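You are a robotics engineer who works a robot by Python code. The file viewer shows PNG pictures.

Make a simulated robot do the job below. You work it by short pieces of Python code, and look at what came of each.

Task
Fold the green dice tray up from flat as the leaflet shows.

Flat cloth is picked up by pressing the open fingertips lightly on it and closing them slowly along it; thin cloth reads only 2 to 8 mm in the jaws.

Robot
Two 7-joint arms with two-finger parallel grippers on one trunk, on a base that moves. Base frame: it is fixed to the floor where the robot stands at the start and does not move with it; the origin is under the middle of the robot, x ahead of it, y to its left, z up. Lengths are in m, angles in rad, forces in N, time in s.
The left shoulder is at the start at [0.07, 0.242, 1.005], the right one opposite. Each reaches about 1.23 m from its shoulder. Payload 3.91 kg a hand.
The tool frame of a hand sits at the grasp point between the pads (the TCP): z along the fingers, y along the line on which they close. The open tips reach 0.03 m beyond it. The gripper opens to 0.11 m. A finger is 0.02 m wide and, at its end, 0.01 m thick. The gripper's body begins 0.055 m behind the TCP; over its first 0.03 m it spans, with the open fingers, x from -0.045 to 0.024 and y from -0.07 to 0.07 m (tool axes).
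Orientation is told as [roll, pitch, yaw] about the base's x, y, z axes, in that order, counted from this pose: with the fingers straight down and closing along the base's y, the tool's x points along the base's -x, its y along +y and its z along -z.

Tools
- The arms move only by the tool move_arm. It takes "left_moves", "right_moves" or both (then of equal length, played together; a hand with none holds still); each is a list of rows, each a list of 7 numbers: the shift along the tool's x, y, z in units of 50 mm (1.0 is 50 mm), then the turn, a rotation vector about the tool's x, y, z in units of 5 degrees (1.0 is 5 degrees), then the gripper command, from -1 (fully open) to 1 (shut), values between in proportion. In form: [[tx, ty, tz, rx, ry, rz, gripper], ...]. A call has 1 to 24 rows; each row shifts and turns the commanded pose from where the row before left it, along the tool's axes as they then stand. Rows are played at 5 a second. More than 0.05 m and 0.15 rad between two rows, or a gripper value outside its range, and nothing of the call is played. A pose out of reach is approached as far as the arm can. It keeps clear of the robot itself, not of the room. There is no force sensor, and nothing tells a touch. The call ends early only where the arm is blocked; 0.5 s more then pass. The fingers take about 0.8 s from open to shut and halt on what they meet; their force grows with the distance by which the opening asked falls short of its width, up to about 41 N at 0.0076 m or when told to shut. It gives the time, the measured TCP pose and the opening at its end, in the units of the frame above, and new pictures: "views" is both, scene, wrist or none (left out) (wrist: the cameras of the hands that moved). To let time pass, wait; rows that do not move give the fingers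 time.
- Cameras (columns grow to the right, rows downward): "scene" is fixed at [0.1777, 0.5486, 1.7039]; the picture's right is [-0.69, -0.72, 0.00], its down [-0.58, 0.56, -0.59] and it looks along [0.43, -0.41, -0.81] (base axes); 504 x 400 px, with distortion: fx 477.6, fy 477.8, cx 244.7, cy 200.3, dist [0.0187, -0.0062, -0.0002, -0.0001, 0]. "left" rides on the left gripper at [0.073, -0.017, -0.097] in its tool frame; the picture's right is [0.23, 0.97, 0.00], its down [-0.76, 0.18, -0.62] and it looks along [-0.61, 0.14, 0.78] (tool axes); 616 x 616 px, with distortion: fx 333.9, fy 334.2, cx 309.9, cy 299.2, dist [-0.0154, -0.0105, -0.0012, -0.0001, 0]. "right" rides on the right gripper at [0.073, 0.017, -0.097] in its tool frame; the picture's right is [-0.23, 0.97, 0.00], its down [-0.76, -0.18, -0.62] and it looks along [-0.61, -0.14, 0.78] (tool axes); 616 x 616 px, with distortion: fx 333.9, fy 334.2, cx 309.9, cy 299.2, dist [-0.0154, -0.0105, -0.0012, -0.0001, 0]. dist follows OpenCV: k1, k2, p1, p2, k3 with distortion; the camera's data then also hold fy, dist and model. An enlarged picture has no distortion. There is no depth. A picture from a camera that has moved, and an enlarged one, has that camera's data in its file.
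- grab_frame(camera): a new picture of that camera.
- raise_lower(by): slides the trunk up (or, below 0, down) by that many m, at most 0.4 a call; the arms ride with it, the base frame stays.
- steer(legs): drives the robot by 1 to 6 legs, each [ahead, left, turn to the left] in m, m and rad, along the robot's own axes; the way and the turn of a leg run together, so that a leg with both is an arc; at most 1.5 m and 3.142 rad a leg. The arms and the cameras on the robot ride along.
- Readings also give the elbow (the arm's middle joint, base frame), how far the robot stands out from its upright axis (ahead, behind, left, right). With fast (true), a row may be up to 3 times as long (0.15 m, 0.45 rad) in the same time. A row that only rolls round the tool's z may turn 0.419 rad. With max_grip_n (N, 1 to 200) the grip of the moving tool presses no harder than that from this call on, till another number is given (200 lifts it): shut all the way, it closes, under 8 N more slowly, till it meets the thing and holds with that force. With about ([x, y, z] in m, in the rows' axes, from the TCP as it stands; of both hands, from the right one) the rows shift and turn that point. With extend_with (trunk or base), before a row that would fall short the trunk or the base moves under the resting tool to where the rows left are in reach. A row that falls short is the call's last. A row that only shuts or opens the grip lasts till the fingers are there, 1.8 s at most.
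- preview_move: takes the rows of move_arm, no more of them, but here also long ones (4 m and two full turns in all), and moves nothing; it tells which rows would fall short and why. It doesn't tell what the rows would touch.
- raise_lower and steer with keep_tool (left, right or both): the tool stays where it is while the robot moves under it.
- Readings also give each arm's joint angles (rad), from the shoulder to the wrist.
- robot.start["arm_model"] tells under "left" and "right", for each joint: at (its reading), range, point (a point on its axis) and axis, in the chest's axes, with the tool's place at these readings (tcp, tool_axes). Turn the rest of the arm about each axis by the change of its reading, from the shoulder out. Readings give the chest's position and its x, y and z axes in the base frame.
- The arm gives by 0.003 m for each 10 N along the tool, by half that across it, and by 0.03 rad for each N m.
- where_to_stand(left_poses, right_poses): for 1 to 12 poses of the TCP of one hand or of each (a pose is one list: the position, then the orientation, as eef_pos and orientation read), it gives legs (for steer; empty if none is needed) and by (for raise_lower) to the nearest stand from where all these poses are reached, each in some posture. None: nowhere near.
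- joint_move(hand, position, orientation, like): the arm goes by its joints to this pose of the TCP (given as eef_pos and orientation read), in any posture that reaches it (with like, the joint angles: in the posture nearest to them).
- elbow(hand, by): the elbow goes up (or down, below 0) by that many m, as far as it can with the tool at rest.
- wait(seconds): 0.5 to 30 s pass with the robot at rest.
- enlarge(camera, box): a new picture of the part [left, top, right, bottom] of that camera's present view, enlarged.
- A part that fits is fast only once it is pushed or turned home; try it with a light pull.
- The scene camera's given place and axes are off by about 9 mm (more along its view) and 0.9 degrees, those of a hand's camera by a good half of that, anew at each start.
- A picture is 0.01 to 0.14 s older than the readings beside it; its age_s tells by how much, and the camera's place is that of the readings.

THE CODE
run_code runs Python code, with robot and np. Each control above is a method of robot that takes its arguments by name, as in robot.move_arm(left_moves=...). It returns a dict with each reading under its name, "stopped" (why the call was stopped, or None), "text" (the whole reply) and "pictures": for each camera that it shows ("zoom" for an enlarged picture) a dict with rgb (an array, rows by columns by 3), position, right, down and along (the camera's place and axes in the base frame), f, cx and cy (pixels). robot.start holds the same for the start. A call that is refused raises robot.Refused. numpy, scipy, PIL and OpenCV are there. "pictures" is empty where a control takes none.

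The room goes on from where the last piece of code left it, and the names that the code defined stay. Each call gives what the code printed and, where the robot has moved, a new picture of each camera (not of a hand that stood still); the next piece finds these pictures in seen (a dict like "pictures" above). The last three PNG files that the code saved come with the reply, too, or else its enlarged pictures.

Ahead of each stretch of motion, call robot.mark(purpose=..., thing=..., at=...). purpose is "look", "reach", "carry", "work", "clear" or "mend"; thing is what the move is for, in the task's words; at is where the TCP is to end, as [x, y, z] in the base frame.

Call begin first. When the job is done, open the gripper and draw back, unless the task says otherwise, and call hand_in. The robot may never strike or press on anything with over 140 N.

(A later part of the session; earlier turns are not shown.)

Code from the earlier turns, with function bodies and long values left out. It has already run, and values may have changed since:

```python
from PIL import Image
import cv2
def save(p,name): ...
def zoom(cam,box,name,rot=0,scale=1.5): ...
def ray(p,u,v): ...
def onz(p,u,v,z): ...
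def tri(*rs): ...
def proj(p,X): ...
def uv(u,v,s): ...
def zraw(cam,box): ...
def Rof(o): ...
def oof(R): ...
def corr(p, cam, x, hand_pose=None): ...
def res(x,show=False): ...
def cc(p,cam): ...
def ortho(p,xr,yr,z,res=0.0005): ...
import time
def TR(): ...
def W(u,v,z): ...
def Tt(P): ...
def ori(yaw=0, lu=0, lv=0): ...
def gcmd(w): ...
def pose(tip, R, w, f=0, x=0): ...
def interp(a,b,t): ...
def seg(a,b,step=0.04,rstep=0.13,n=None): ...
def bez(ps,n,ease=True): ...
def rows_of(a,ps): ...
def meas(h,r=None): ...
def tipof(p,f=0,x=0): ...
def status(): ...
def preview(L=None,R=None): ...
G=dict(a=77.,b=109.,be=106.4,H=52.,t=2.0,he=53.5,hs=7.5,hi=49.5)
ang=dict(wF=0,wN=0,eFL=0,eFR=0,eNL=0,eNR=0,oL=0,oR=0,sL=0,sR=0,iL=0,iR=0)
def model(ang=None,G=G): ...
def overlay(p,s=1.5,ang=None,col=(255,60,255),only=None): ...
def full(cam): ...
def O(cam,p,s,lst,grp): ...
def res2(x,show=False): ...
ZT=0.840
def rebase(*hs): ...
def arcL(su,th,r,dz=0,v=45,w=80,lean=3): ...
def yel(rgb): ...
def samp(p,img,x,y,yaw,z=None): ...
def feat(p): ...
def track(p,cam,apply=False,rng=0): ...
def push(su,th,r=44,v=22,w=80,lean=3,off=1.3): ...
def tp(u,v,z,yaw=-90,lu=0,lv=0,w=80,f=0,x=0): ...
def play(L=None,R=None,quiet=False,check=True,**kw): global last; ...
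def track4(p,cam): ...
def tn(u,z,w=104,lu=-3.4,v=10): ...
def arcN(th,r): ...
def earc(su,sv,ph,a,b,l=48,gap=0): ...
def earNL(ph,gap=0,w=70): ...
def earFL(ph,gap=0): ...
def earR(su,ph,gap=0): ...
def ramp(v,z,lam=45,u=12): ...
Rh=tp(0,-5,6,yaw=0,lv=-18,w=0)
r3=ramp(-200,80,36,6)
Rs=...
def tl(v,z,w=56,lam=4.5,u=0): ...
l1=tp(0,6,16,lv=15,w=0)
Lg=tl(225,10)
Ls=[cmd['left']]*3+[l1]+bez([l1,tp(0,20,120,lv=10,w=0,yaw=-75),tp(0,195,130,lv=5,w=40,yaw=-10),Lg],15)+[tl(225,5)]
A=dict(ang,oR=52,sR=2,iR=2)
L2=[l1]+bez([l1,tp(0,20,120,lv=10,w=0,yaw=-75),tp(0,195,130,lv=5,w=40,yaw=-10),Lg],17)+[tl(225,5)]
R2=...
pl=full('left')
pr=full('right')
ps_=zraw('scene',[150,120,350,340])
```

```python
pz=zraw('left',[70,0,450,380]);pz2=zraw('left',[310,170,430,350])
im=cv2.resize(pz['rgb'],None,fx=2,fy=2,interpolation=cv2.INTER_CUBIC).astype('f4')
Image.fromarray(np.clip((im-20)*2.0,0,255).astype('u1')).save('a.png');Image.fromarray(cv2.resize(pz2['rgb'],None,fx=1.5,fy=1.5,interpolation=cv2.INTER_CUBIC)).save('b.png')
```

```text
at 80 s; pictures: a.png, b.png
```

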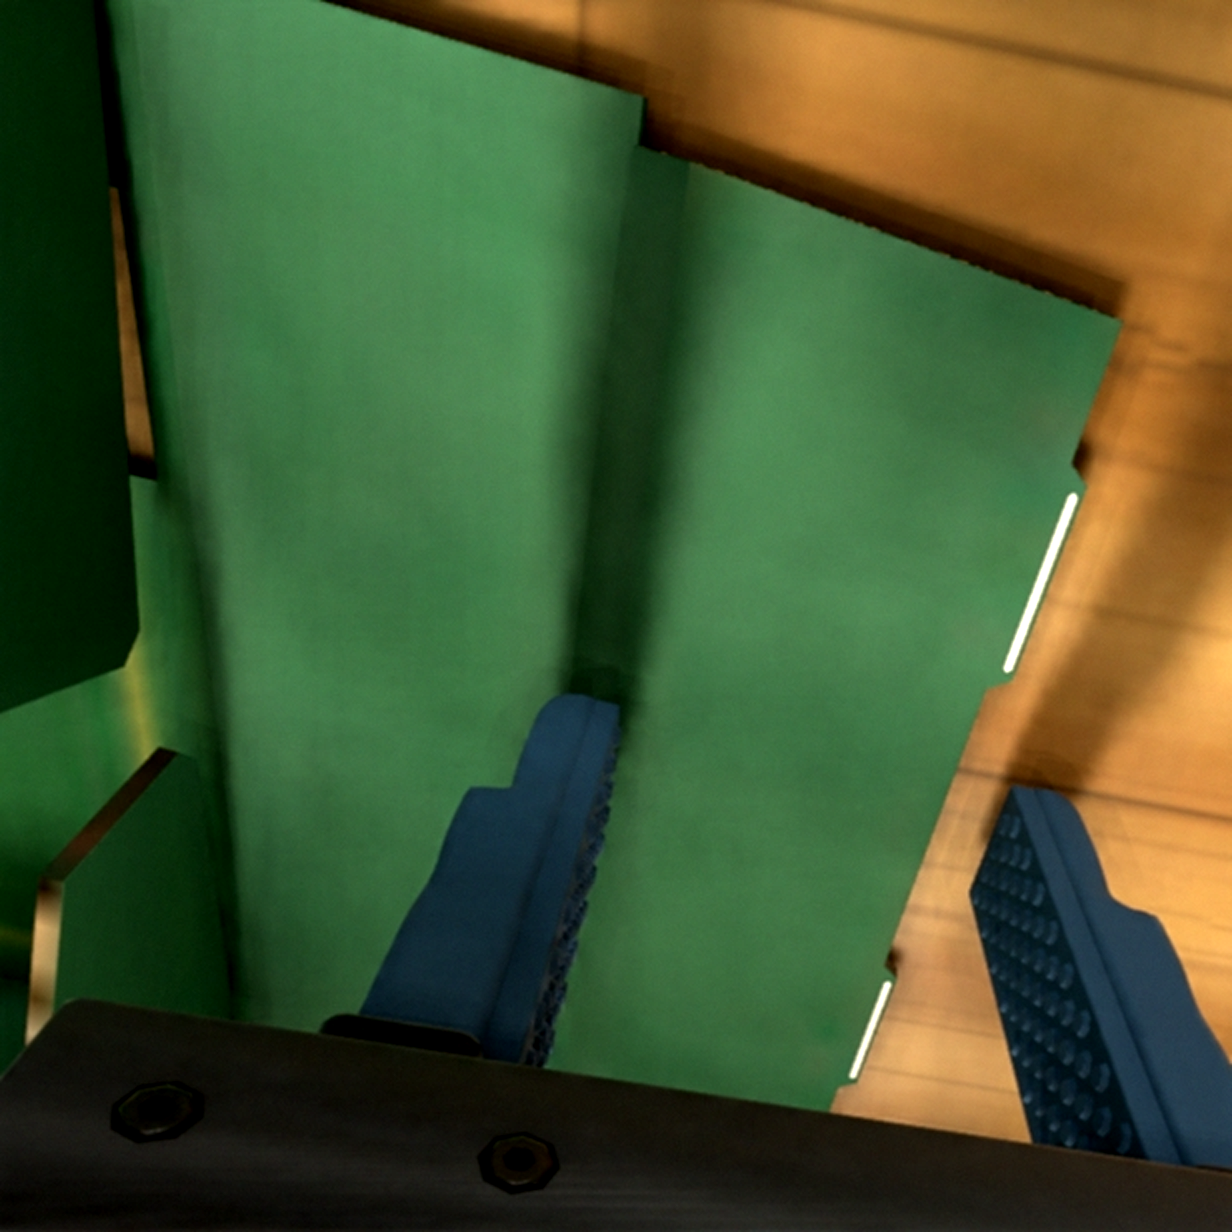

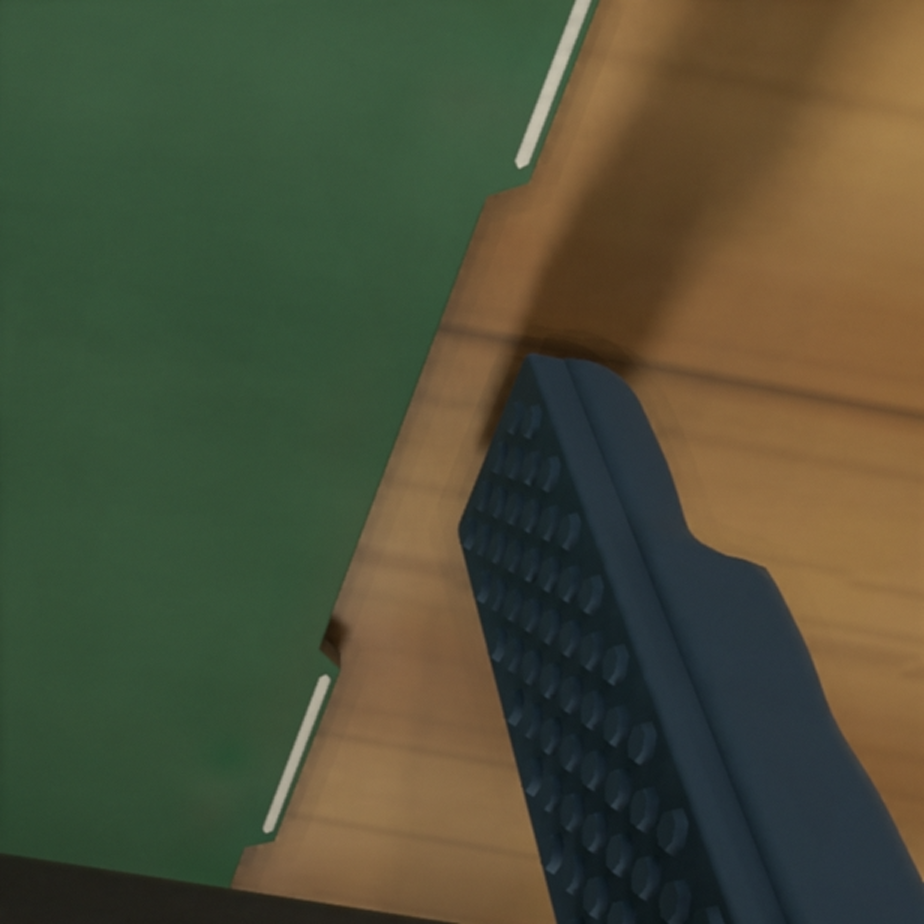

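```python
q=cc(pz,'left')
for dz in (2.8,1.0):
  print('z',dz)
  for n,u in dict(flapN=(1121,320),wallcorner=(644,95),notch=(639,145),cr1=(620,230),cr2a=(691,166),cr2b=(676,320),tab1a=(1072,462),tab1b=(1085,486),tab1c=(1011,682),tab1d=(986,690),tab2a=(885,962),tab2b=(895,975),tab2c=(857,1082),bead=(1040,585),slotc=(158,480),slota=(122,188),crease0=(150,200)).items():
    print(n,np.round(Tt(onz(q,*uv(*u,2),ZT+dz/1000))[:2],1),end='; ')
  print()
```

```text
z 2.8
flapN [-69.3 216.1]; wallcorner [-76.4 160. ]; notch [-72.2 160. ]; cr1 [-64.3 159. ]; cr2a [-71.7 165.8]; cr2b [-57.3 166.6]; tab1a [-54.1 216.5]; tab1b [-52.  219.1]; tab1c [-25.9 219.4]; tab1d [-23.9 216.4]; tab2a [ 25.9 216.5]; tab2b [ 28.1 219. ]; tab2c [ 54.3 219.6]; bead [-39.3 218.3]; slotc [-23.6 102.8]; slota [-55.1 103.2]; crease0 [-54.7 106.2]; 
z 1.0
flapN [-69.2 216.5]; wallcorner [-76.4 159.6]; notch [-72.2 159.7]; cr1 [-64.2 158.7]; cr2a [-71.7 165.6]; cr2b [-57.1 166.3]; tab1a [-53.8 216.9]; tab1b [-51.7 219.6]; tab1c [-25.2 219.8]; tab1d [-23.2 216.8]; tab2a [ 27.2 216.9]; tab2b [ 29.5 219.4]; tab2c [ 56. 220.]; bead [-38.8 218.7]; slotc [-22.9 101.7]; slota [-54.8 102.1]; crease0 [-54.4 105.2];
at 80 s; pictures: none, as the robot has not moved
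```

```python
G.update(a=76.3,b=108.7,he=52.3,hs=7.0,hi=50.4,H=52.8,t=1.5)  # mid-plane model from now on
Ls=[tl(220.5,1,u=2),tl(219,-3.5,u=2),tl(216.5,-3.7,u=2),tl(214.0,-3.5,u=2)]
robot.mark(purpose='work',thing='lift the left flap by its edge, to get under the left end wall',at=list(map(float,Ls[-1][0])))
play(L=Ls)
print(tipof(meas('left'),1),tipof(meas('left'),-1))
zoom('left',[330,200,430,300],'a.png',0,1.3);track(zraw('scene',[150,120,350,340]),'scene')
```

```text
left tip [ -0.5 190.9   2.5] err(mm,tray) [-2.8  4.4  3.8] rot err [ 0.84 -0.4   0.59] w 56.8 q [ 1.51  1.21 -1.38  2.12  1.63 -1.63  1.2 ]
right tip [-0.5 -4.8  4.9] err(mm,tray) [-0.5 -0.9  7.3] rot err [-0.58 -0.06  0.07] w 0.2 q [ 1.57  0.33 -1.48  1.76 -1.43  1.38 -2.  ]
[ -0.8209 219.2548   0.6458] [ -0.2673 162.5738   4.2785]
scene du,dv,dyaw [ 0.06  0.31 -0.14] ncc 0.96
at 81 s; pictures: scene, left, a.png
```

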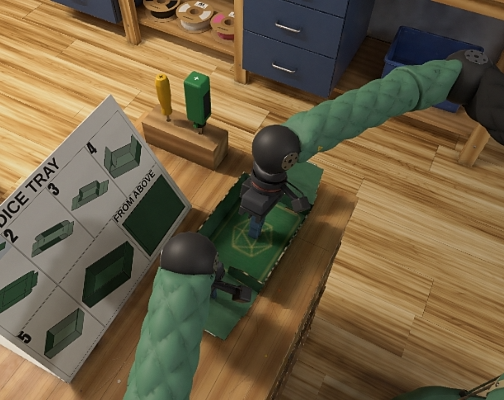

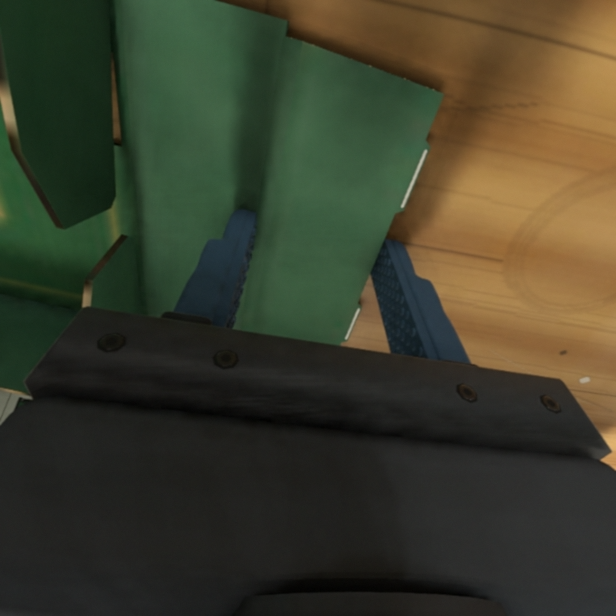

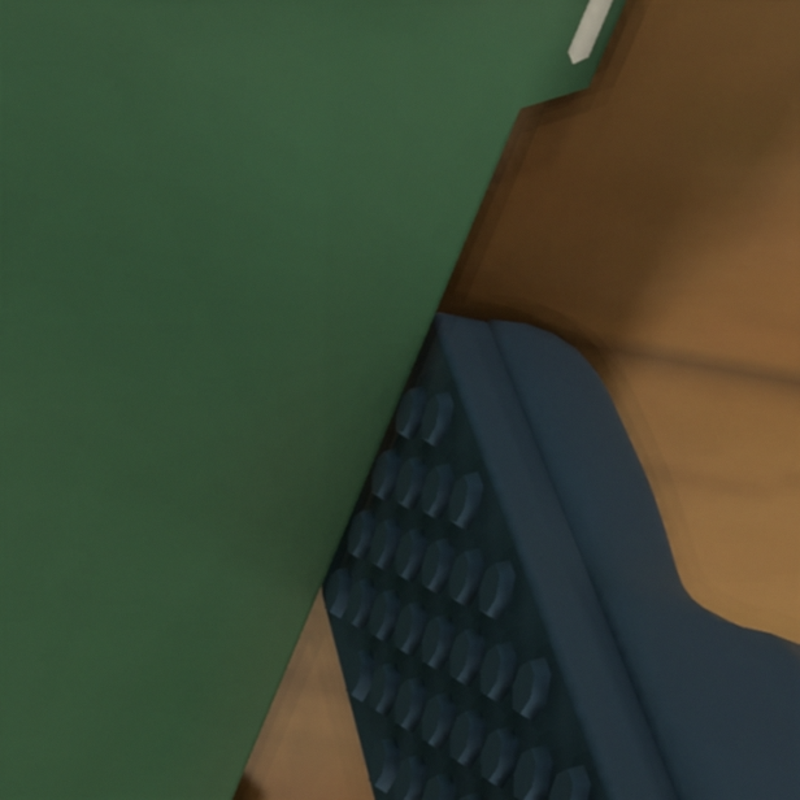

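```python
def curl(b,itf):
    r=np.radians(b);L=50.4-itf
    v=161+7*np.cos(r/2)+L*np.cos(r)+0.9*np.sin(r);z=1.5+7*np.sin(r/2)+L*np.sin(r)-0.9*np.cos(r)
    return tl(v,z-0.4,u=2)
Ls=[tl(215,-1.7,u=2),curl(0.5,3.2),curl(3,3.4),curl(7,3.8),curl(13,4.2)]
play(L=Ls)
print(tipof(meas('left'),1),tipof(meas('left'),-1))
zoom('left',[330,200,430,300],'a.png',0,1.3);pr=full('right')
Image.fromarray(overlay(cc(full('left'),'left'),ang=dict(ang,sL=6,iL=6))).save('b.png')
```

```text
left tip [  0.2 188.5  13.6] err(mm,tray) [-2.1  2.8 -0. ] rot err [ 0.66 -0.45  0.7 ] w 56.5 q [ 1.52  1.21 -1.36  2.12  1.65 -1.65  1.2 ]
right tip [-0.4 -4.8  4.9] err(mm,tray) [-0.4 -0.9  7.3] rot err [-0.58  0.06 -0.04] w 0.1 q [ 1.57  0.33 -1.48  1.76 -1.43  1.38 -2.  ]
[ -0.1594 216.6354  11.677 ] [  0.4989 160.266   15.4595]
at 82 s; pictures: scene, left, a.png, b.png
```

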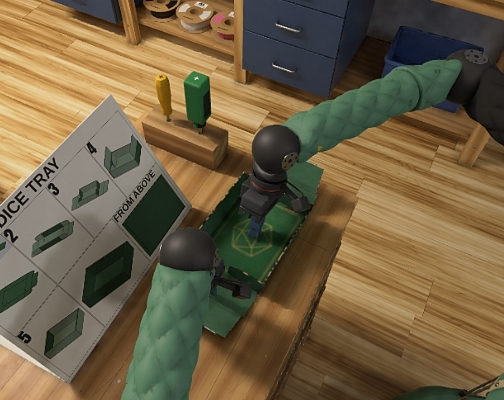

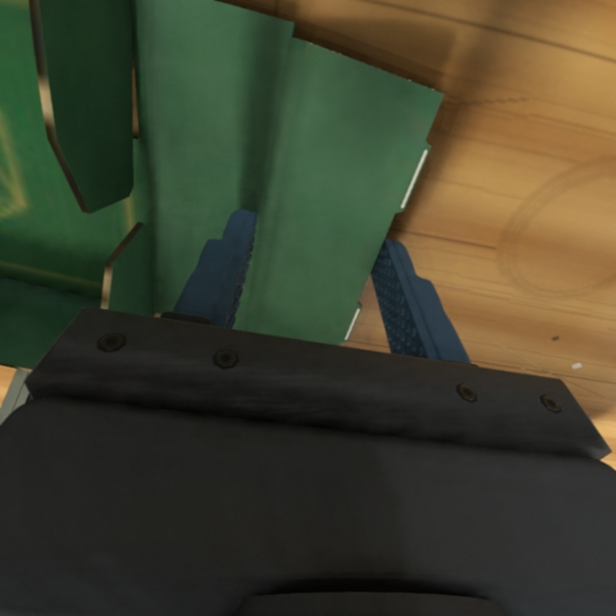

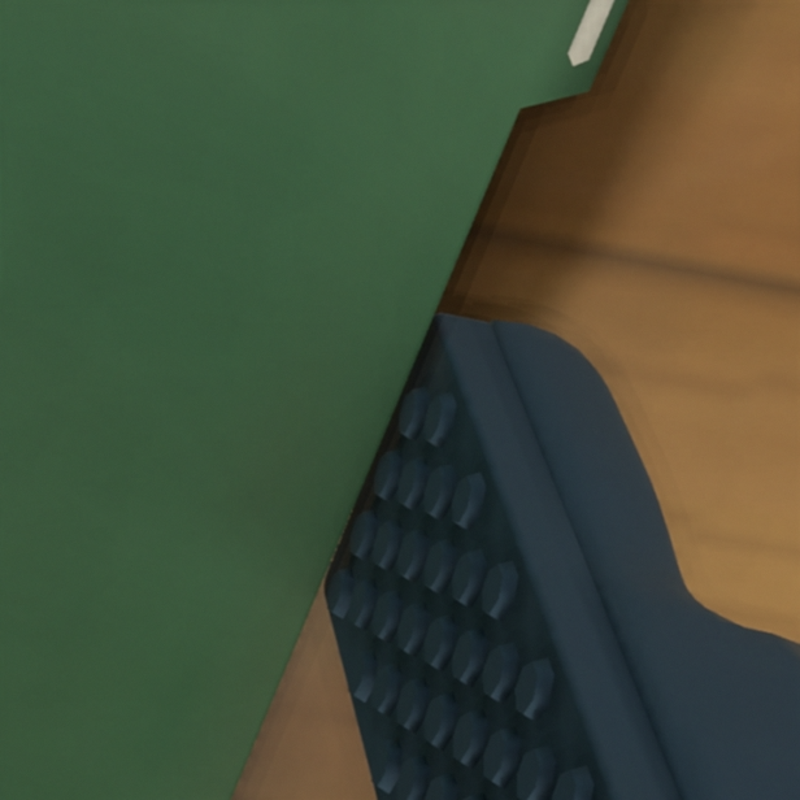

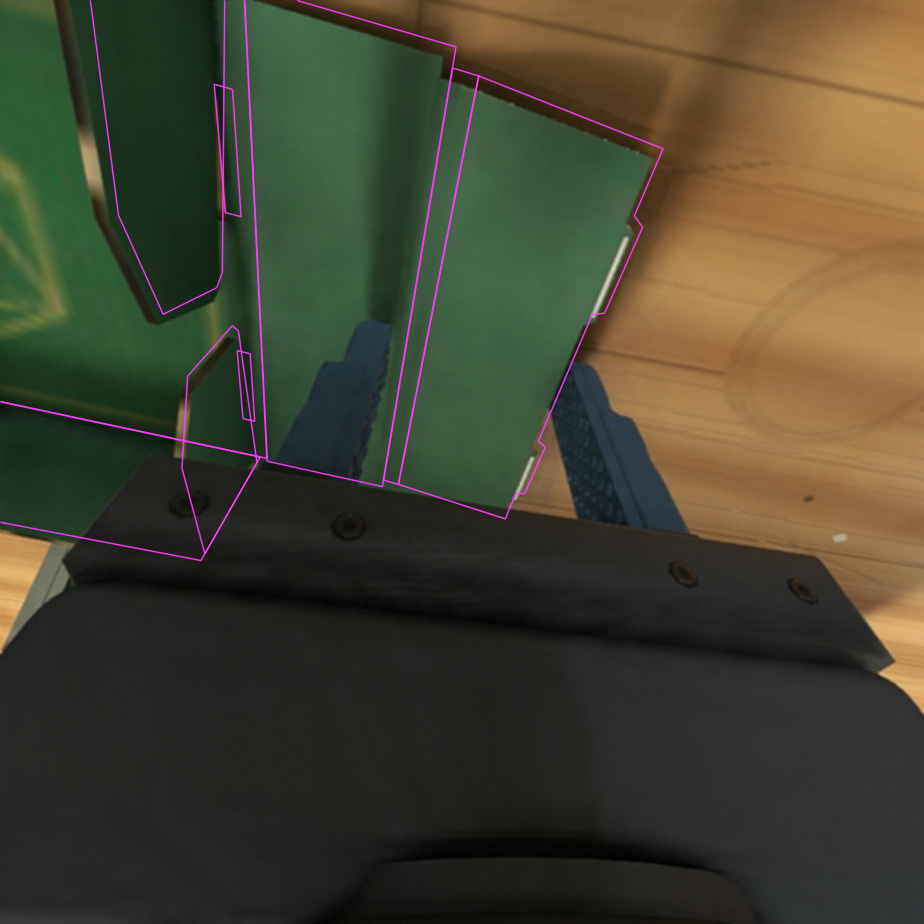

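```python
Ls=[curl(b,i) for b,i in ((21,4.5),(30,4.7),(39,4.8),(48,5),(57,5),(66,5),(75,5),(84,5),(92,5))]
play(L=Ls)
print(tipof(meas('left'),1),tipof(meas('left'),-1))
zoom('left',[310,180,450,320],'a.png',0,1.3);pr=full('right');ps_=zraw('scene',[150,200,310,360])
A=dict(ang,sL=45,iL=45)
Image.fromarray(overlay(cc(full('left'),'left'),ang=A)).save('b.png');Image.fromarray(overlay(cc(ps_,'scene'),2,ang=A)).save('c.png')
```

```text
left tip [ -0.4 137.7  54.5] err(mm,tray) [-2.7  0.3  0.8] rot err [ 0.32 -0.46  0.36] w 56.1 q [ 1.55  1.11 -1.33  2.1   1.68 -1.69  1.28]
right tip [-0.4 -4.8  4.8] err(mm,tray) [-0.3 -0.9  7.2] rot err [-0.47  0.06  0.01] w 0.1 q [ 1.57  0.33 -1.48  1.76 -1.44  1.37 -2.  ]
[ -0.5859 165.6941  52.4351] [ -0.2709 109.7444  56.5266]
at 84 s; pictures: scene, left, a.png, b.png, c.png
```

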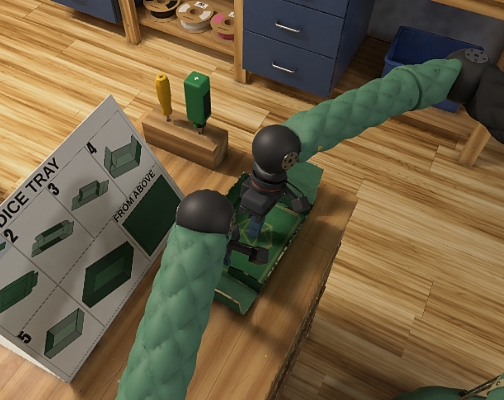

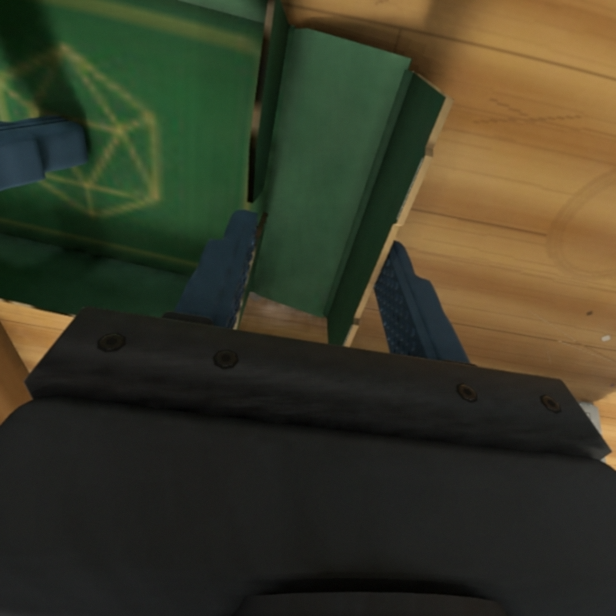

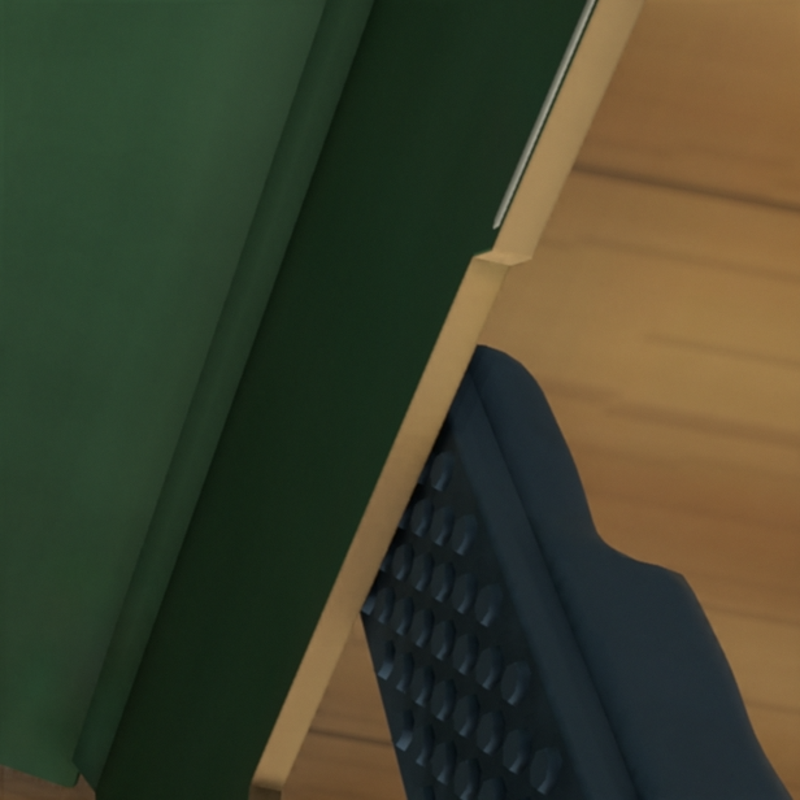

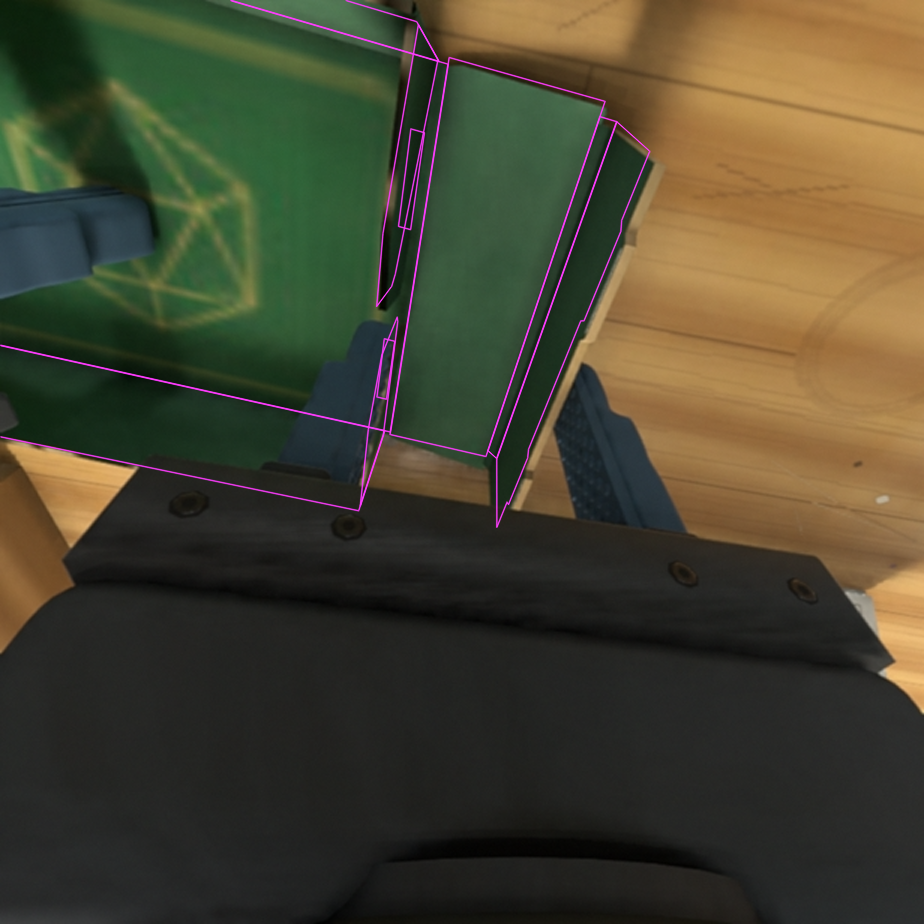

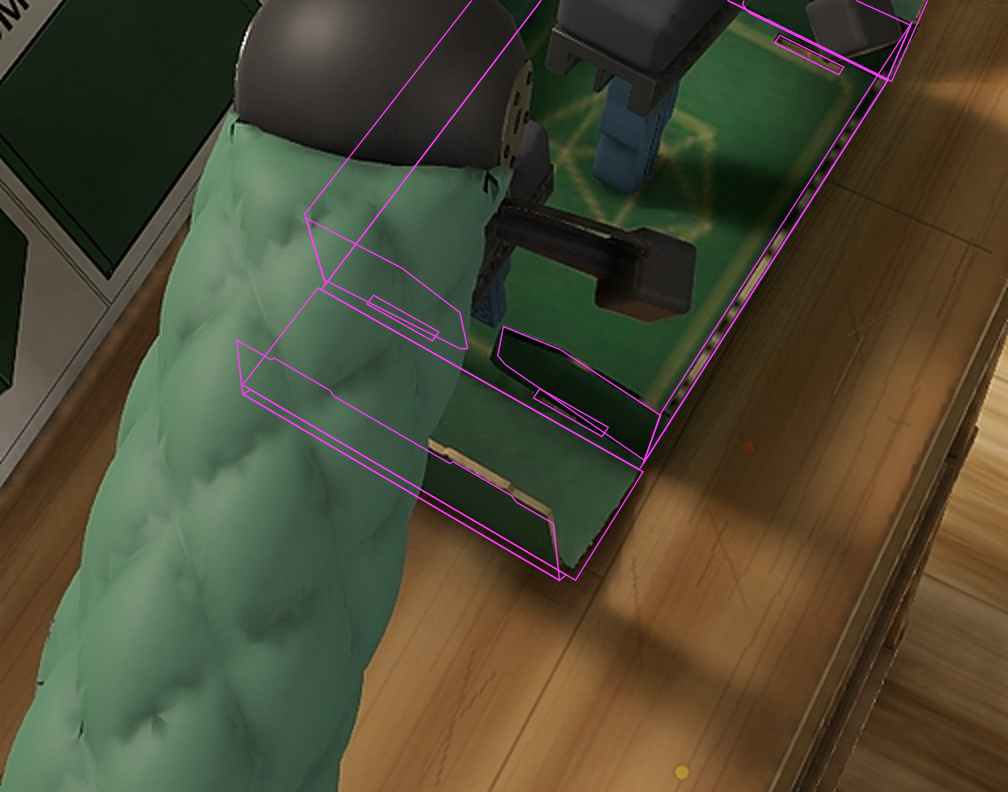

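```python
Ls=[tl(v,z,u=2) for v,z in ((178,49),(193,42),(207,34),(219,29))]
play(L=Ls)
print(tipof(meas('left'),1),tipof(meas('left'),-1))
pr=full('right');ps_=zraw('scene',[150,200,310,360]);track(zraw('scene',[150,120,350,340]),'scene',True)
A=dict(ang,sL=16,iL=16)
Image.fromarray(overlay(cc(full('left'),'left'),ang=A)).save('b.png');Image.fromarray(overlay(cc(ps_,'scene'),2,ang=A)).save('c.png')
```

```text
left tip [ -1.2 191.2  32.9] err(mm,tray) [-3.5  0.1  1.7] rot err [-0.02 -0.57  0.47] w 55.8 q [ 1.51  1.22 -1.33  2.12  1.66 -1.66  1.2 ]
right tip [-0.3 -4.8  4.9] err(mm,tray) [-0.3 -0.9  7.3] rot err [-0.47 -0.06  0.01] w 0.1 q [ 1.57  0.33 -1.48  1.76 -1.44  1.37 -2.  ]
[ -1.3911 219.0042  30.6934] [ -0.9781 163.3797  35.0968]
scene du,dv,dyaw [ 0.29  0.21 -0.04] ncc 0.97
at 85 s; pictures: scene, left, b.png, c.png
```

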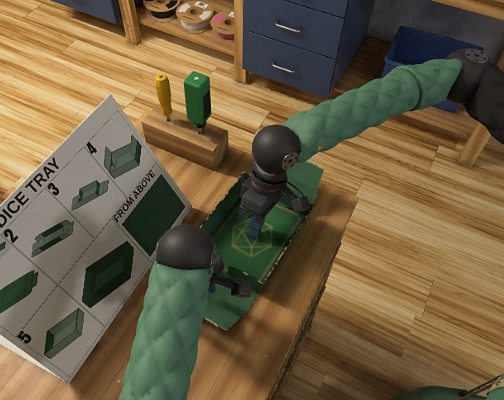

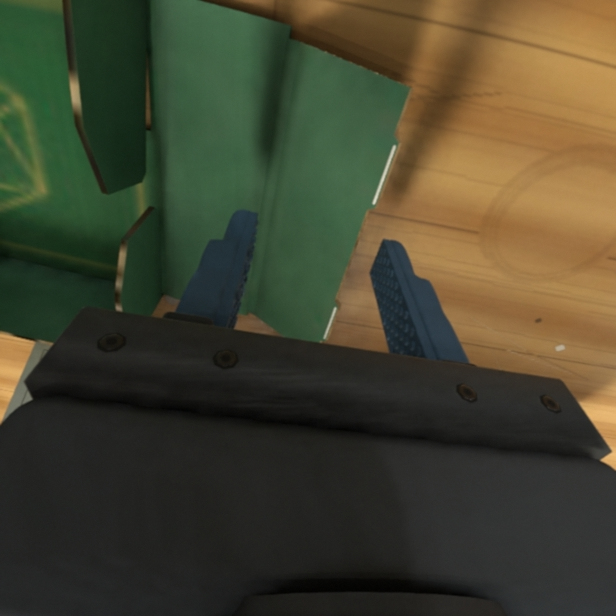

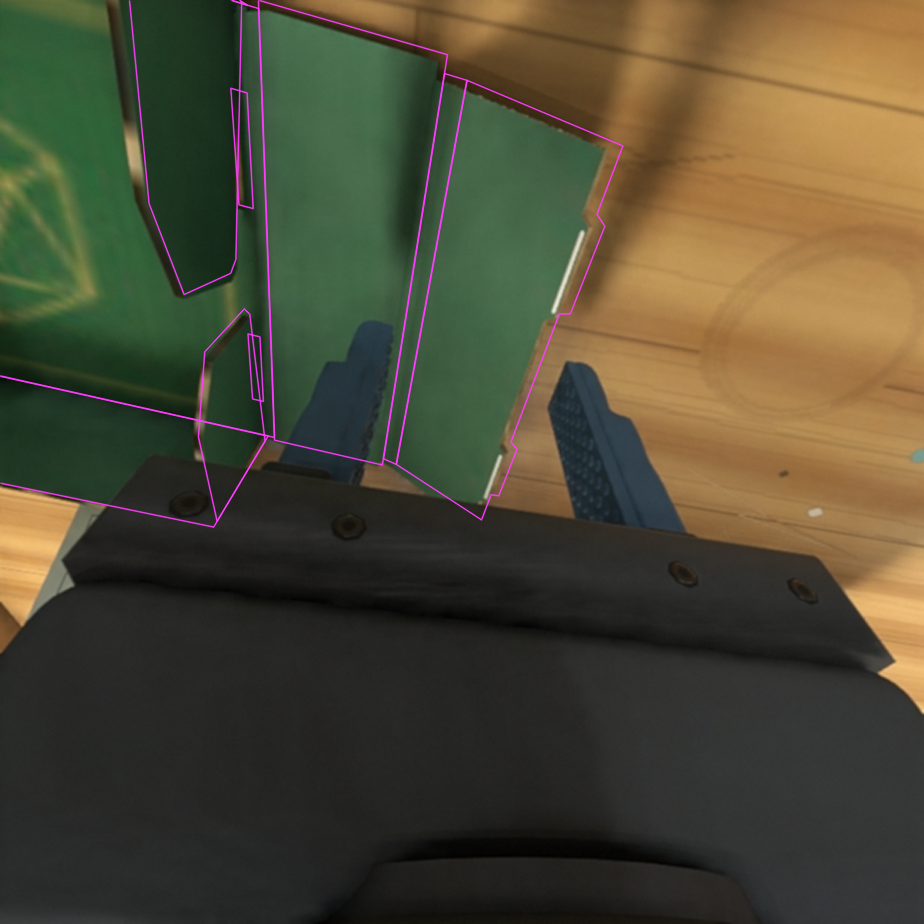

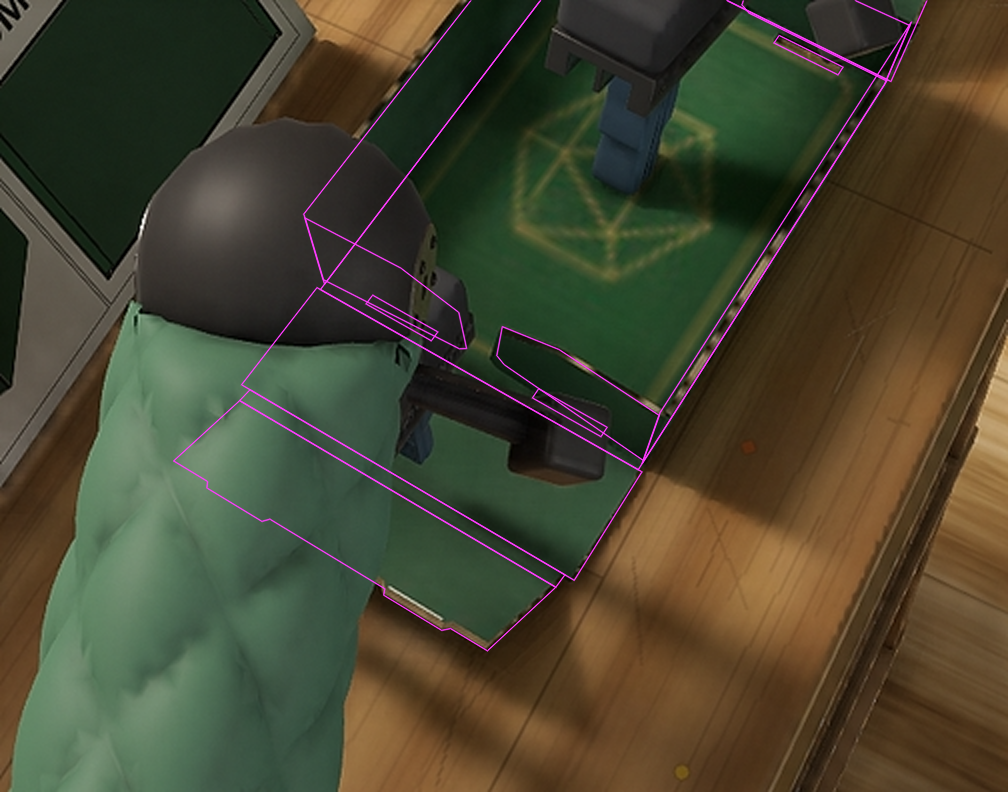

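```python
ang.update(sL=17,iL=17)
OFF={1:np.array([3.,0,0]),-1:np.array([2.,0,0])}
def pI(s,z,lam,w,side=1):
    o=OFF[side];return tp(o[0],side*(s+o[1]),z+o[2],yaw=0,lv=side*lam,w=w,f=-side)
def dirv(a): return np.array([np.cos(np.radians(a)),np.sin(np.radians(a))])
def tipfor(th,b,r,lam,gap=0):
    H2=np.array([108.7,1.5])+52.3*dirv(th)+7*dirv(th+b/2);ps=th+b;n=dirv(ps-90)
    l=np.radians(lam);eo=np.array([np.cos(l),-np.sin(l)]);ea=np.array([-np.sin(l),-np.cos(l)])
    h=max(0,(-5*eo-5*ea)@(-n)+5) if ps<180-lam else 0
    return H2+r*dirv(ps)+(1.5+h+gap)*n
def beta(th,r,set0,thmax=0):
    eb=min(th-max(0,0.83*thmax-21),0.17*max(th,thmax)+21);b=set0
    for _ in range(60):
        e=eb*157/148*r/(r+7*np.cos(np.radians(b/2))*.5+52.3*np.cos(np.radians(b)))
        b=0.7*b+0.3*(set0+2*e)
    return b
hop=[pI(*a) for a in ((178,42,10,42),(198,46,17,22),(218,45,24,4),(233,37,31,0),(237,26,38,0),(230,17,45,0),(218,14,50,0),(208,15,50,0),(204,24,50,0),(198,34,50,0))]
up=[]
for th,r,lam,w in ((13,40,49,0),(24,37,45,0),(36,34,40,0),(48,31,35,0),(60,28,30,0),(72,26,25,0),(82,26,20,0),(90,27,16,0)):
    b=beta(th,r,33.5);P=tipfor(th,b,r,lam);print(th,round(b),P.round(1));up.append(pI(*P,lam,w))
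preview(L=hop+up);
```

```text
13 48 [193.2  47.6]
24 63 [169.2  65.2]
36 68 [150.2  73.1]
48 72 [132.8  76.3]
60 76 [115.5  75.1]
72 54 [112.3  81.9]
82 76 [89.1 70.9]
90 82 [77.6 64.3]
every row is in reach
at 85 s; pictures: scene
```

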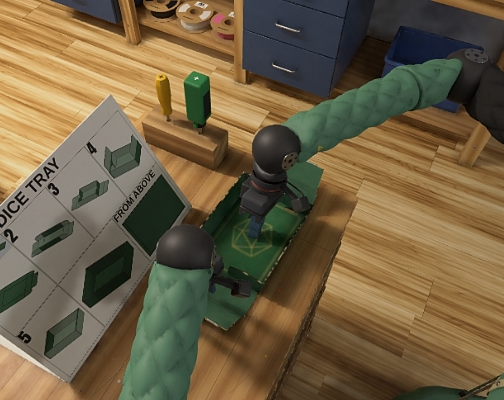

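```python
def beta(th,r,set0,thmax=0):
    eb=min(th-max(0,0.83*thmax-21),0.17*max(th,thmax)+21)
    for b in np.arange(set0,120,.25):
        e=eb*157/148*(r+1.7)/(r+3.5+52.3*np.cos(np.radians(b)))
        if set0+2*e<=b: return b
    return 120
up=[]
for th,r,lam,w in ((12,39,49,0),(23,30,47,0),(35,21,44,0),(48,14,41,0),(61,10,37,0),(73,9,33,0),(83,9,29,0),(90,9,26,0)):
    b=beta(th,r,33.5);P=tipfor(th,b,r,lam);print(th,round(b),P.round(1));up.append(pI(*P,lam,w))
robot.mark(purpose='work',thing='fold the left end wall up',at=list(map(float,up[-1][0])))
play(L=hop+up[:3])
pl=full('left');pr=full('right');ps_=zraw('scene',[150,200,310,360]);track(zraw('scene',[150,120,350,340]),'scene');track(pr,'right')
A=dict(ang,oL=35,sL=27,iL=27)
Image.fromarray(overlay(cc(pl,'left'),ang=A)).save('b.png');Image.fromarray(overlay(cc(ps_,'scene'),2,ang=A)).save('c.png')
```

```text
12 47 [194.1  44.7]
23 59 [172.3  56.3]
35 59 [159.3  59.2]
48 54 [148.2  62. ]
61 50 [135.5  65.3]
73 50 [121.4  68.2]
83 51 [108.8  68.7]
90 52 [100.2  67.7]
left tip [  0.5 162.1  61.2] err(mm,tray) [-2.9  2.8  2. ] rot err [-0.23 -0.52  0.34] w 0.0 q [ 1.4   1.4  -1.27  2.12  2.05 -1.05  0.9 ]
right tip [-0.4 -4.8  4.9] err(mm,tray) [-0.2 -0.8  7.3] rot err [-0.47 -0.06  0.01] w 0.1 q [ 1.57  0.33 -1.48  1.76 -1.44  1.37 -2.  ]
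scene du,dv,dyaw [ 0.07 -0.11 -0.13] ncc 0.87
right du,dv,dyaw [ 0.9  -0.25  0.15] ncc 0.98
at 88 s; pictures: scene, left, b.png, c.png
```

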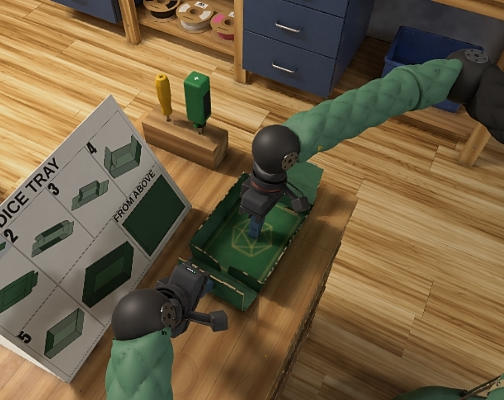

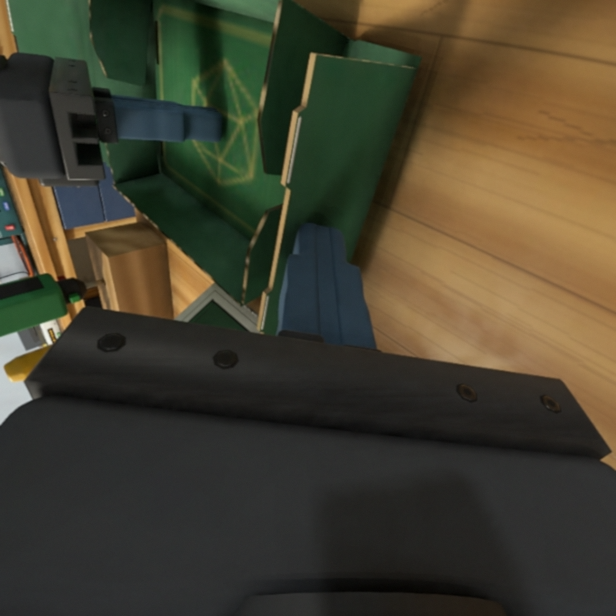

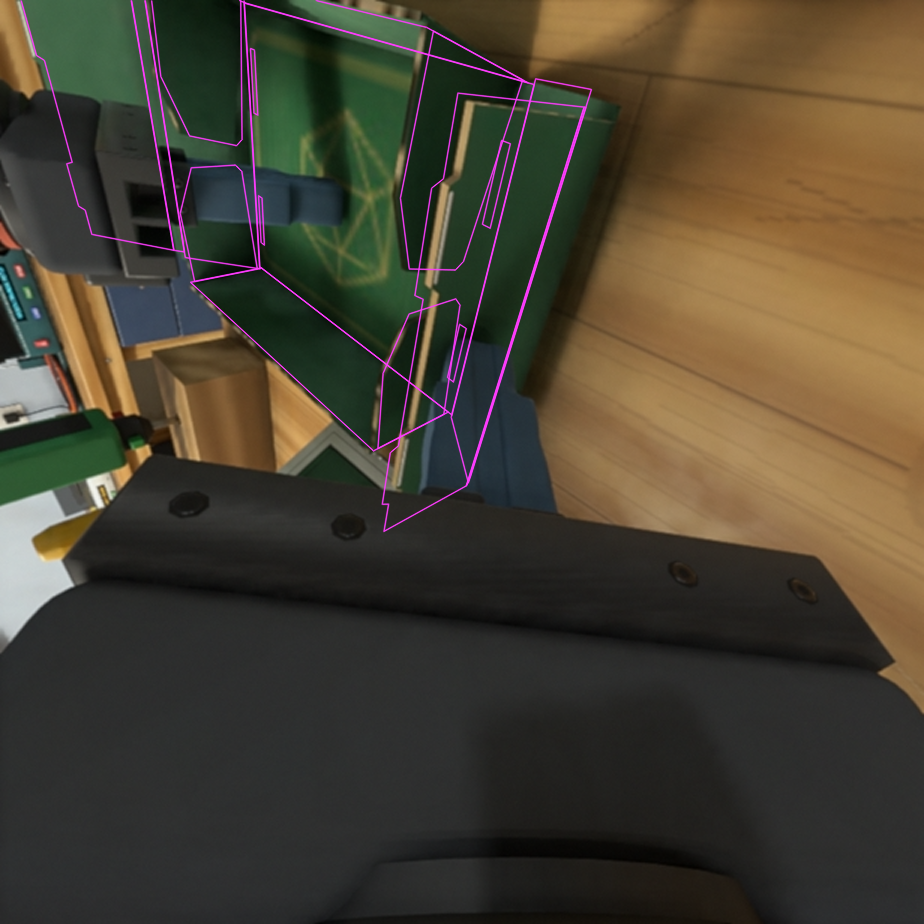

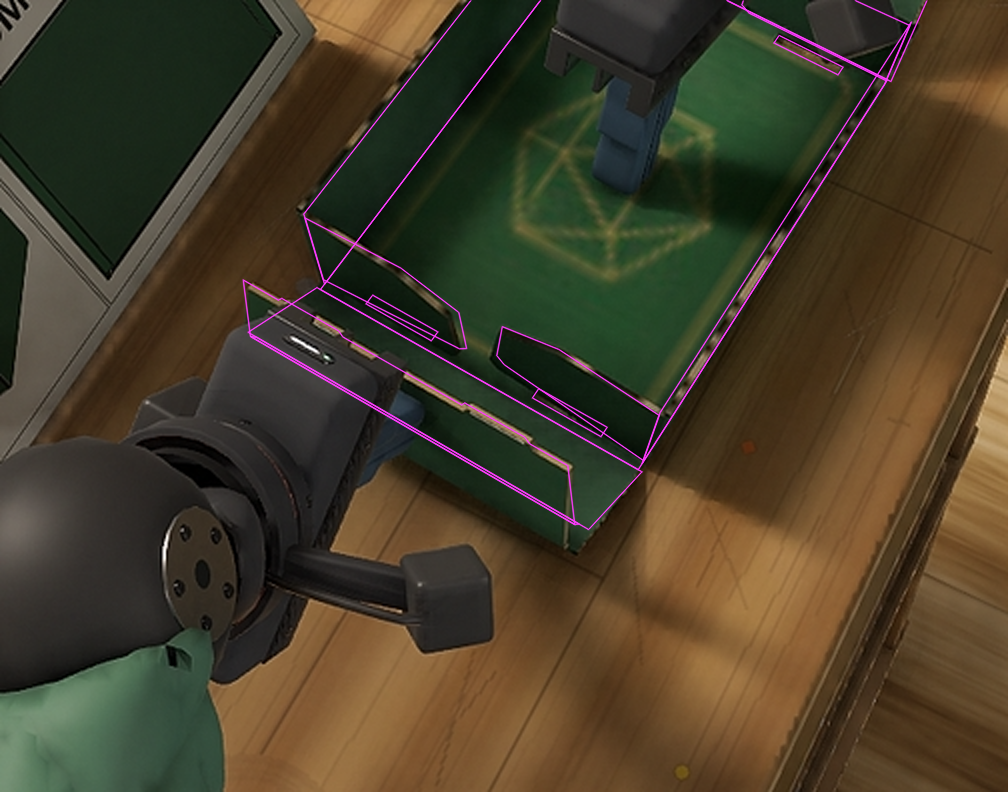

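```python
from scipy.optimize import minimize
FP=np.array([(0,0),(0,5),(0.4,6.9),(1.5,8.5),(3.1,9.6),(5,10),(19,10),(20,13.5),(70,16),(85,16),(85,0)],float)
def sdf(P):
    A=FP;B=np.roll(FP,-1,0);E=B-A;D=P[:,None]-A[None];t=np.clip((D*E).sum(-1)/(E*E).sum(-1),0,1);V=D-t[...,None]*E;d=np.linalg.norm(V,axis=-1);k=d.argmin(1);i=np.arange(len(P))
    cr=((A[:,1]>P[:,None,1])!=(B[:,1]>P[:,None,1]))&(P[:,None,0]<A[:,0]+(P[:,None,1]-A[:,1])*E[:,0]/np.where(E[:,1]==0,1e-9,E[:,1]))
    sg=np.where(cr.sum(1)%2==1,-1,1);return d[i,k]*sg,V[i,k]*sg[:,None]/np.maximum(d[i,k],1e-6)[:,None]
LS=np.r_[np.arange(20,52.3,1.),np.arange(52.3,59.3,1.),np.arange(59.3,108.3,0.7)]
def chain(q,ls):
    a=np.cumsum(q);d=np.c_[np.cos(a),np.sin(a)]
    return np.array([108.7,1.5])+np.clip(ls,0,52.3)[:,None]*d[0]+np.clip(ls-52.3,0,7)[:,None]*d[1]+np.clip(ls-59.3,0,99)[:,None]*d[2]
def frames(f):
    s,z,lam,w=f;l=np.radians(lam);eo=np.array([np.cos(l),-np.sin(l)]);eu=np.array([np.sin(l),np.cos(l)]);P=np.array([s,z])
    return [(P,np.array([eu,-eo])),(P+w*eo,np.array([eu,eo]))]
def simulate(path,q,q0,mup=0.4,K=np.array([450,425,425.]),step=1.0,verbose=True):
    q=np.radians(q);q0=np.radians(q0);prev=np.array(path[0],float);log=[];KC=5.
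    def contacts(q,f):
        X=chain(q,LS);out=[]
        for j,(P,B) in enumerate(frames(f)):
            Y=(X-P)@B.T;m=np.where((Y[:,0]>-6)&(Y[:,1]>-6)&(Y[:,1]<22)&(Y[:,0]<90))[0]
            if len(m)==0: continue
            d,n=sdf(Y[m])
            for sel in (LS[m]<56,LS[m]>=56):
                if sel.any():
                    k=np.where(sel)[0][d[sel].argmin()];pen=1.5-d[k]
                    if pen>0: out.append((j,LS[m[k]],Y[m[k]],n[k],pen))
        return out
    for tgt in path[1:]:
        tgt=np.array(tgt,float);n=int(max(1,np.abs(tgt-prev).max()/step))
        for i in range(n):
            f0=prev+(tgt-prev)*i/n;f=prev+(tgt-prev)*(i+1)/n;old=contacts(q,f0);fr=frames(f);tip0=chain(q,np.array([112.7]))[0];Nf=max(0,3-tip0[1])*60*(tip0[0]<100.5)
            def E(x):
                e=0.5*(K*(x-q0)**2).sum()+0.5*2e5*(max(0,x[0]-np.radians(90.7))**2+max(0,-x[0])**2)
                for c in contacts(x,f): e+=0.5*KC*c[4]**2
                for j,l,Y,nn,pen in old:
                    P,B=fr[j];dY=(chain(x,np.array([l]))[0]-P)@B.T-Y;t=dY[0]*nn[1]-dY[1]*nn[0]
                    e+=(1.0 if Y[1]<2 else mup)*KC*pen*np.sqrt(t*t+.01)
                T=chain(x,np.array([112.7]))[0]
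                if T[0]<100.5: e+=0.5*60*max(0,3-T[1])**2+0.4*Nf*np.sqrt((T[0]-tip0[0])**2+.01)
                F=chain(x,np.array([105.]))[0];F1=chain(x,np.array([66.]))[0]
                if x.sum()>4: e+=0.5*50*max(0,F[0]-102.7)**2+0.5*50*max(0,F1[0]-102.7)**2*(F1[1]<52)
                return e
            q=minimize(E,q,method='Nelder-Mead',options=dict(initial_simplex=q+np.vstack([np.zeros(3),np.eye(3)*0.01]),xatol=3e-4,fatol=1e-3)).x
            q0=np.maximum(q0,0.83*q-np.radians(21))
        prev=tgt;c=contacts(q,tgt)
        if verbose: print(tgt.round(0),'th,b1,b2',np.degrees(q).round(0),'psi %.0f'%np.degrees(q.sum()),[('IO'[j],round(l-59.3),'%.1fN'%(KC*p)) for j,l,_,_,p in c])
    return np.degrees(q),np.degrees(q0)
past=[(208,15,50,0),(204,24,50,0),(198,34,50,0),(194,45,49,0),(172,56,47,0),(159,59,44,0)]
t0=time.time()
for mu in (0.3,0.6):
    print('mu',mu);qq,qq0=simulate(past,[0,17,17],[0,17,17],mu,step=2)
print(time.time()-t0)
```

```text
mu 0.3
[204.  24.  50.   0.] th,b1,b2 [ 3. 19. 19.] psi 41 [('I', 44, '0.3N')]
[198.  34.  50.   0.] th,b1,b2 [ 8. 22. 21.] psi 50 [('I', 43, '0.7N')]
[194.  45.  49.   0.] th,b1,b2 [12. 24. 23.] psi 59 [('I', 46, '1.0N')]
[172.  56.  47.   0.] th,b1,b2 [20. 33. 31.] psi 84 [('I', 39, '2.8N')]
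[159.  59.  44.   0.] th,b1,b2 [25. 38. 35.] psi 99 [('I', 36, '3.8N')]
mu 0.6
[204.  24.  50.   0.] th,b1,b2 [ 3. 19. 19.] psi 41 [('I', 44, '0.3N')]
[198.  34.  50.   0.] th,b1,b2 [ 8. 21. 21.] psi 50 [('I', 43, '0.7N')]
[194.  45.  49.   0.] th,b1,b2 [13. 23. 22.] psi 58 [('I', 45, '0.9N')]
[172.  56.  47.   0.] th,b1,b2 [18. 35. 33.] psi 85 [('I', 41, '3.0N')]
[159.  59.  44.   0.] th,b1,b2 [21. 41. 39.] psi 101 [('I', 40, '4.0N')]
4.114109516143799
at 88 s; pictures: none, as the robot has not moved
```

```python
st=(qq,qq0)
cands={'A':[(159,59,44,0),(165,45,44,0),(168,30,44,0),(165,20,44,0),(157,26,44,0),(147,33,42,0),(135,39,38,0),(124,41,34,0),(114,42,30,0)],
'B':[(159,59,44,0),(160,45,44,0),(156,34,44,0),(147,34,42,0),(135,39,38,0),(124,41,34,0),(114,42,30,0)],
'C':[(159,59,44,0),(175,46,44,0),(181,27,44,0),(176,13,44,0),(166,16,44,0),(157,24,44,0),(147,31,42,0),(135,37,38,0),(124,40,34,0),(114,41,30,0)]}
for k,p in cands.items():
    print(k);r_=simulate(p,*st,0.6,step=2)
    if k=='A': stA=r_
```

```text
A
[165.  45.  44.   0.] th,b1,b2 [10. 45. 43.] psi 97 [('I', 36, '5.6N')]
[168.  30.  44.   0.] th,b1,b2 [ 0. 50. 45.] psi 95 [('I', 29, '5.8N')]
[165.  20.  44.   0.] th,b1,b2 [-0. 56. 46.] psi 102 [('I', 19, '11.2N')]
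[157.  26.  44.   0.] th,b1,b2 [ 8. 69. 44.] psi 121 [('I', 18, '9.4N'), ('O', 12, '2.3N')]
[147.  33.  42.   0.] th,b1,b2 [19. 84. 39.] psi 141 [('I', 13, '7.8N'), ('O', 7, '9.4N')]
[135.  39.  38.   0.] th,b1,b2 [27. 93. 39.] psi 158 [('I', 19, '2.1N'), ('O', 13, '9.8N')]
[124.  41.  34.   0.] th,b1,b2 [24. 92. 45.] psi 160 [('I', 32, '0.9N'), ('O', 26, '7.1N')]
[114.  42.  30.   0.] th,b1,b2 [22. 92. 48.] psi 162 [('I', 43, '0.4N'), ('O', 36, '5.7N')]
B
[160.  45.  44.   0.] th,b1,b2 [ 7. 51. 46.] psi 104 [('I', 38, '5.7N')]
[156.  34.  44.   0.] th,b1,b2 [ 0. 61. 52.] psi 113 [('I', 34, '7.4N')]
[147.  34.  42.   0.] th,b1,b2 [ 4. 69. 55.] psi 128 [('I', 32, '5.8N'), ('O', 27, '1.5N')]
[135.  39.  38.   0.] th,b1,b2 [18. 79. 52.] psi 149 [('I', 27, '2.8N'), ('O', 22, '6.0N')]
[124.  41.  34.   0.] th,b1,b2 [22. 85. 52.] psi 160 [('I', 34, '0.7N'), ('O', 27, '6.9N')]
[114.  42.  30.   0.] th,b1,b2 [20. 86. 55.] psi 161 [('I', 45, '0.4N'), ('O', 39, '5.2N')]
C
[175.  46.  44.   0.] th,b1,b2 [10. 37. 36.] psi 83 [('I', 37, '3.7N')]
[181.  27.  44.   0.] th,b1,b2 [11. 27. 26.] psi 64 [('I', 23, '2.6N')]
[176.  13.  44.   0.] th,b1,b2 [10. 25. 24.] psi 59 [('I', 9, '2.2N')]
[166.  16.  44.   0.] th,b1,b2 [23. 22. 17.] psi 61 [('I', 0, '5.9N')]
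[157.  24.  44.   0.] th,b1,b2 [36. 20. 17.] psi 73 [('I', -4, '3.0N'), ('I', -3, '2.2N')]
[147.  31.  42.   0.] th,b1,b2 [50. 17. 17.] psi 84 [('I', -7, '5.4N')]
[135.  37.  38.   0.] th,b1,b2 [65. 17. 17.] psi 99 [('I', -10, '5.4N')]
[124.  40.  34.   0.] th,b1,b2 [79. 17. 17.] psi 113 [('I', -12, '6.1N')]
[114.  41.  30.   0.] th,b1,b2 [91. 17. 17.] psi 125 [('I', -12, '11.4N')]
at 88 s; pictures: none, as the robot has not moved
```

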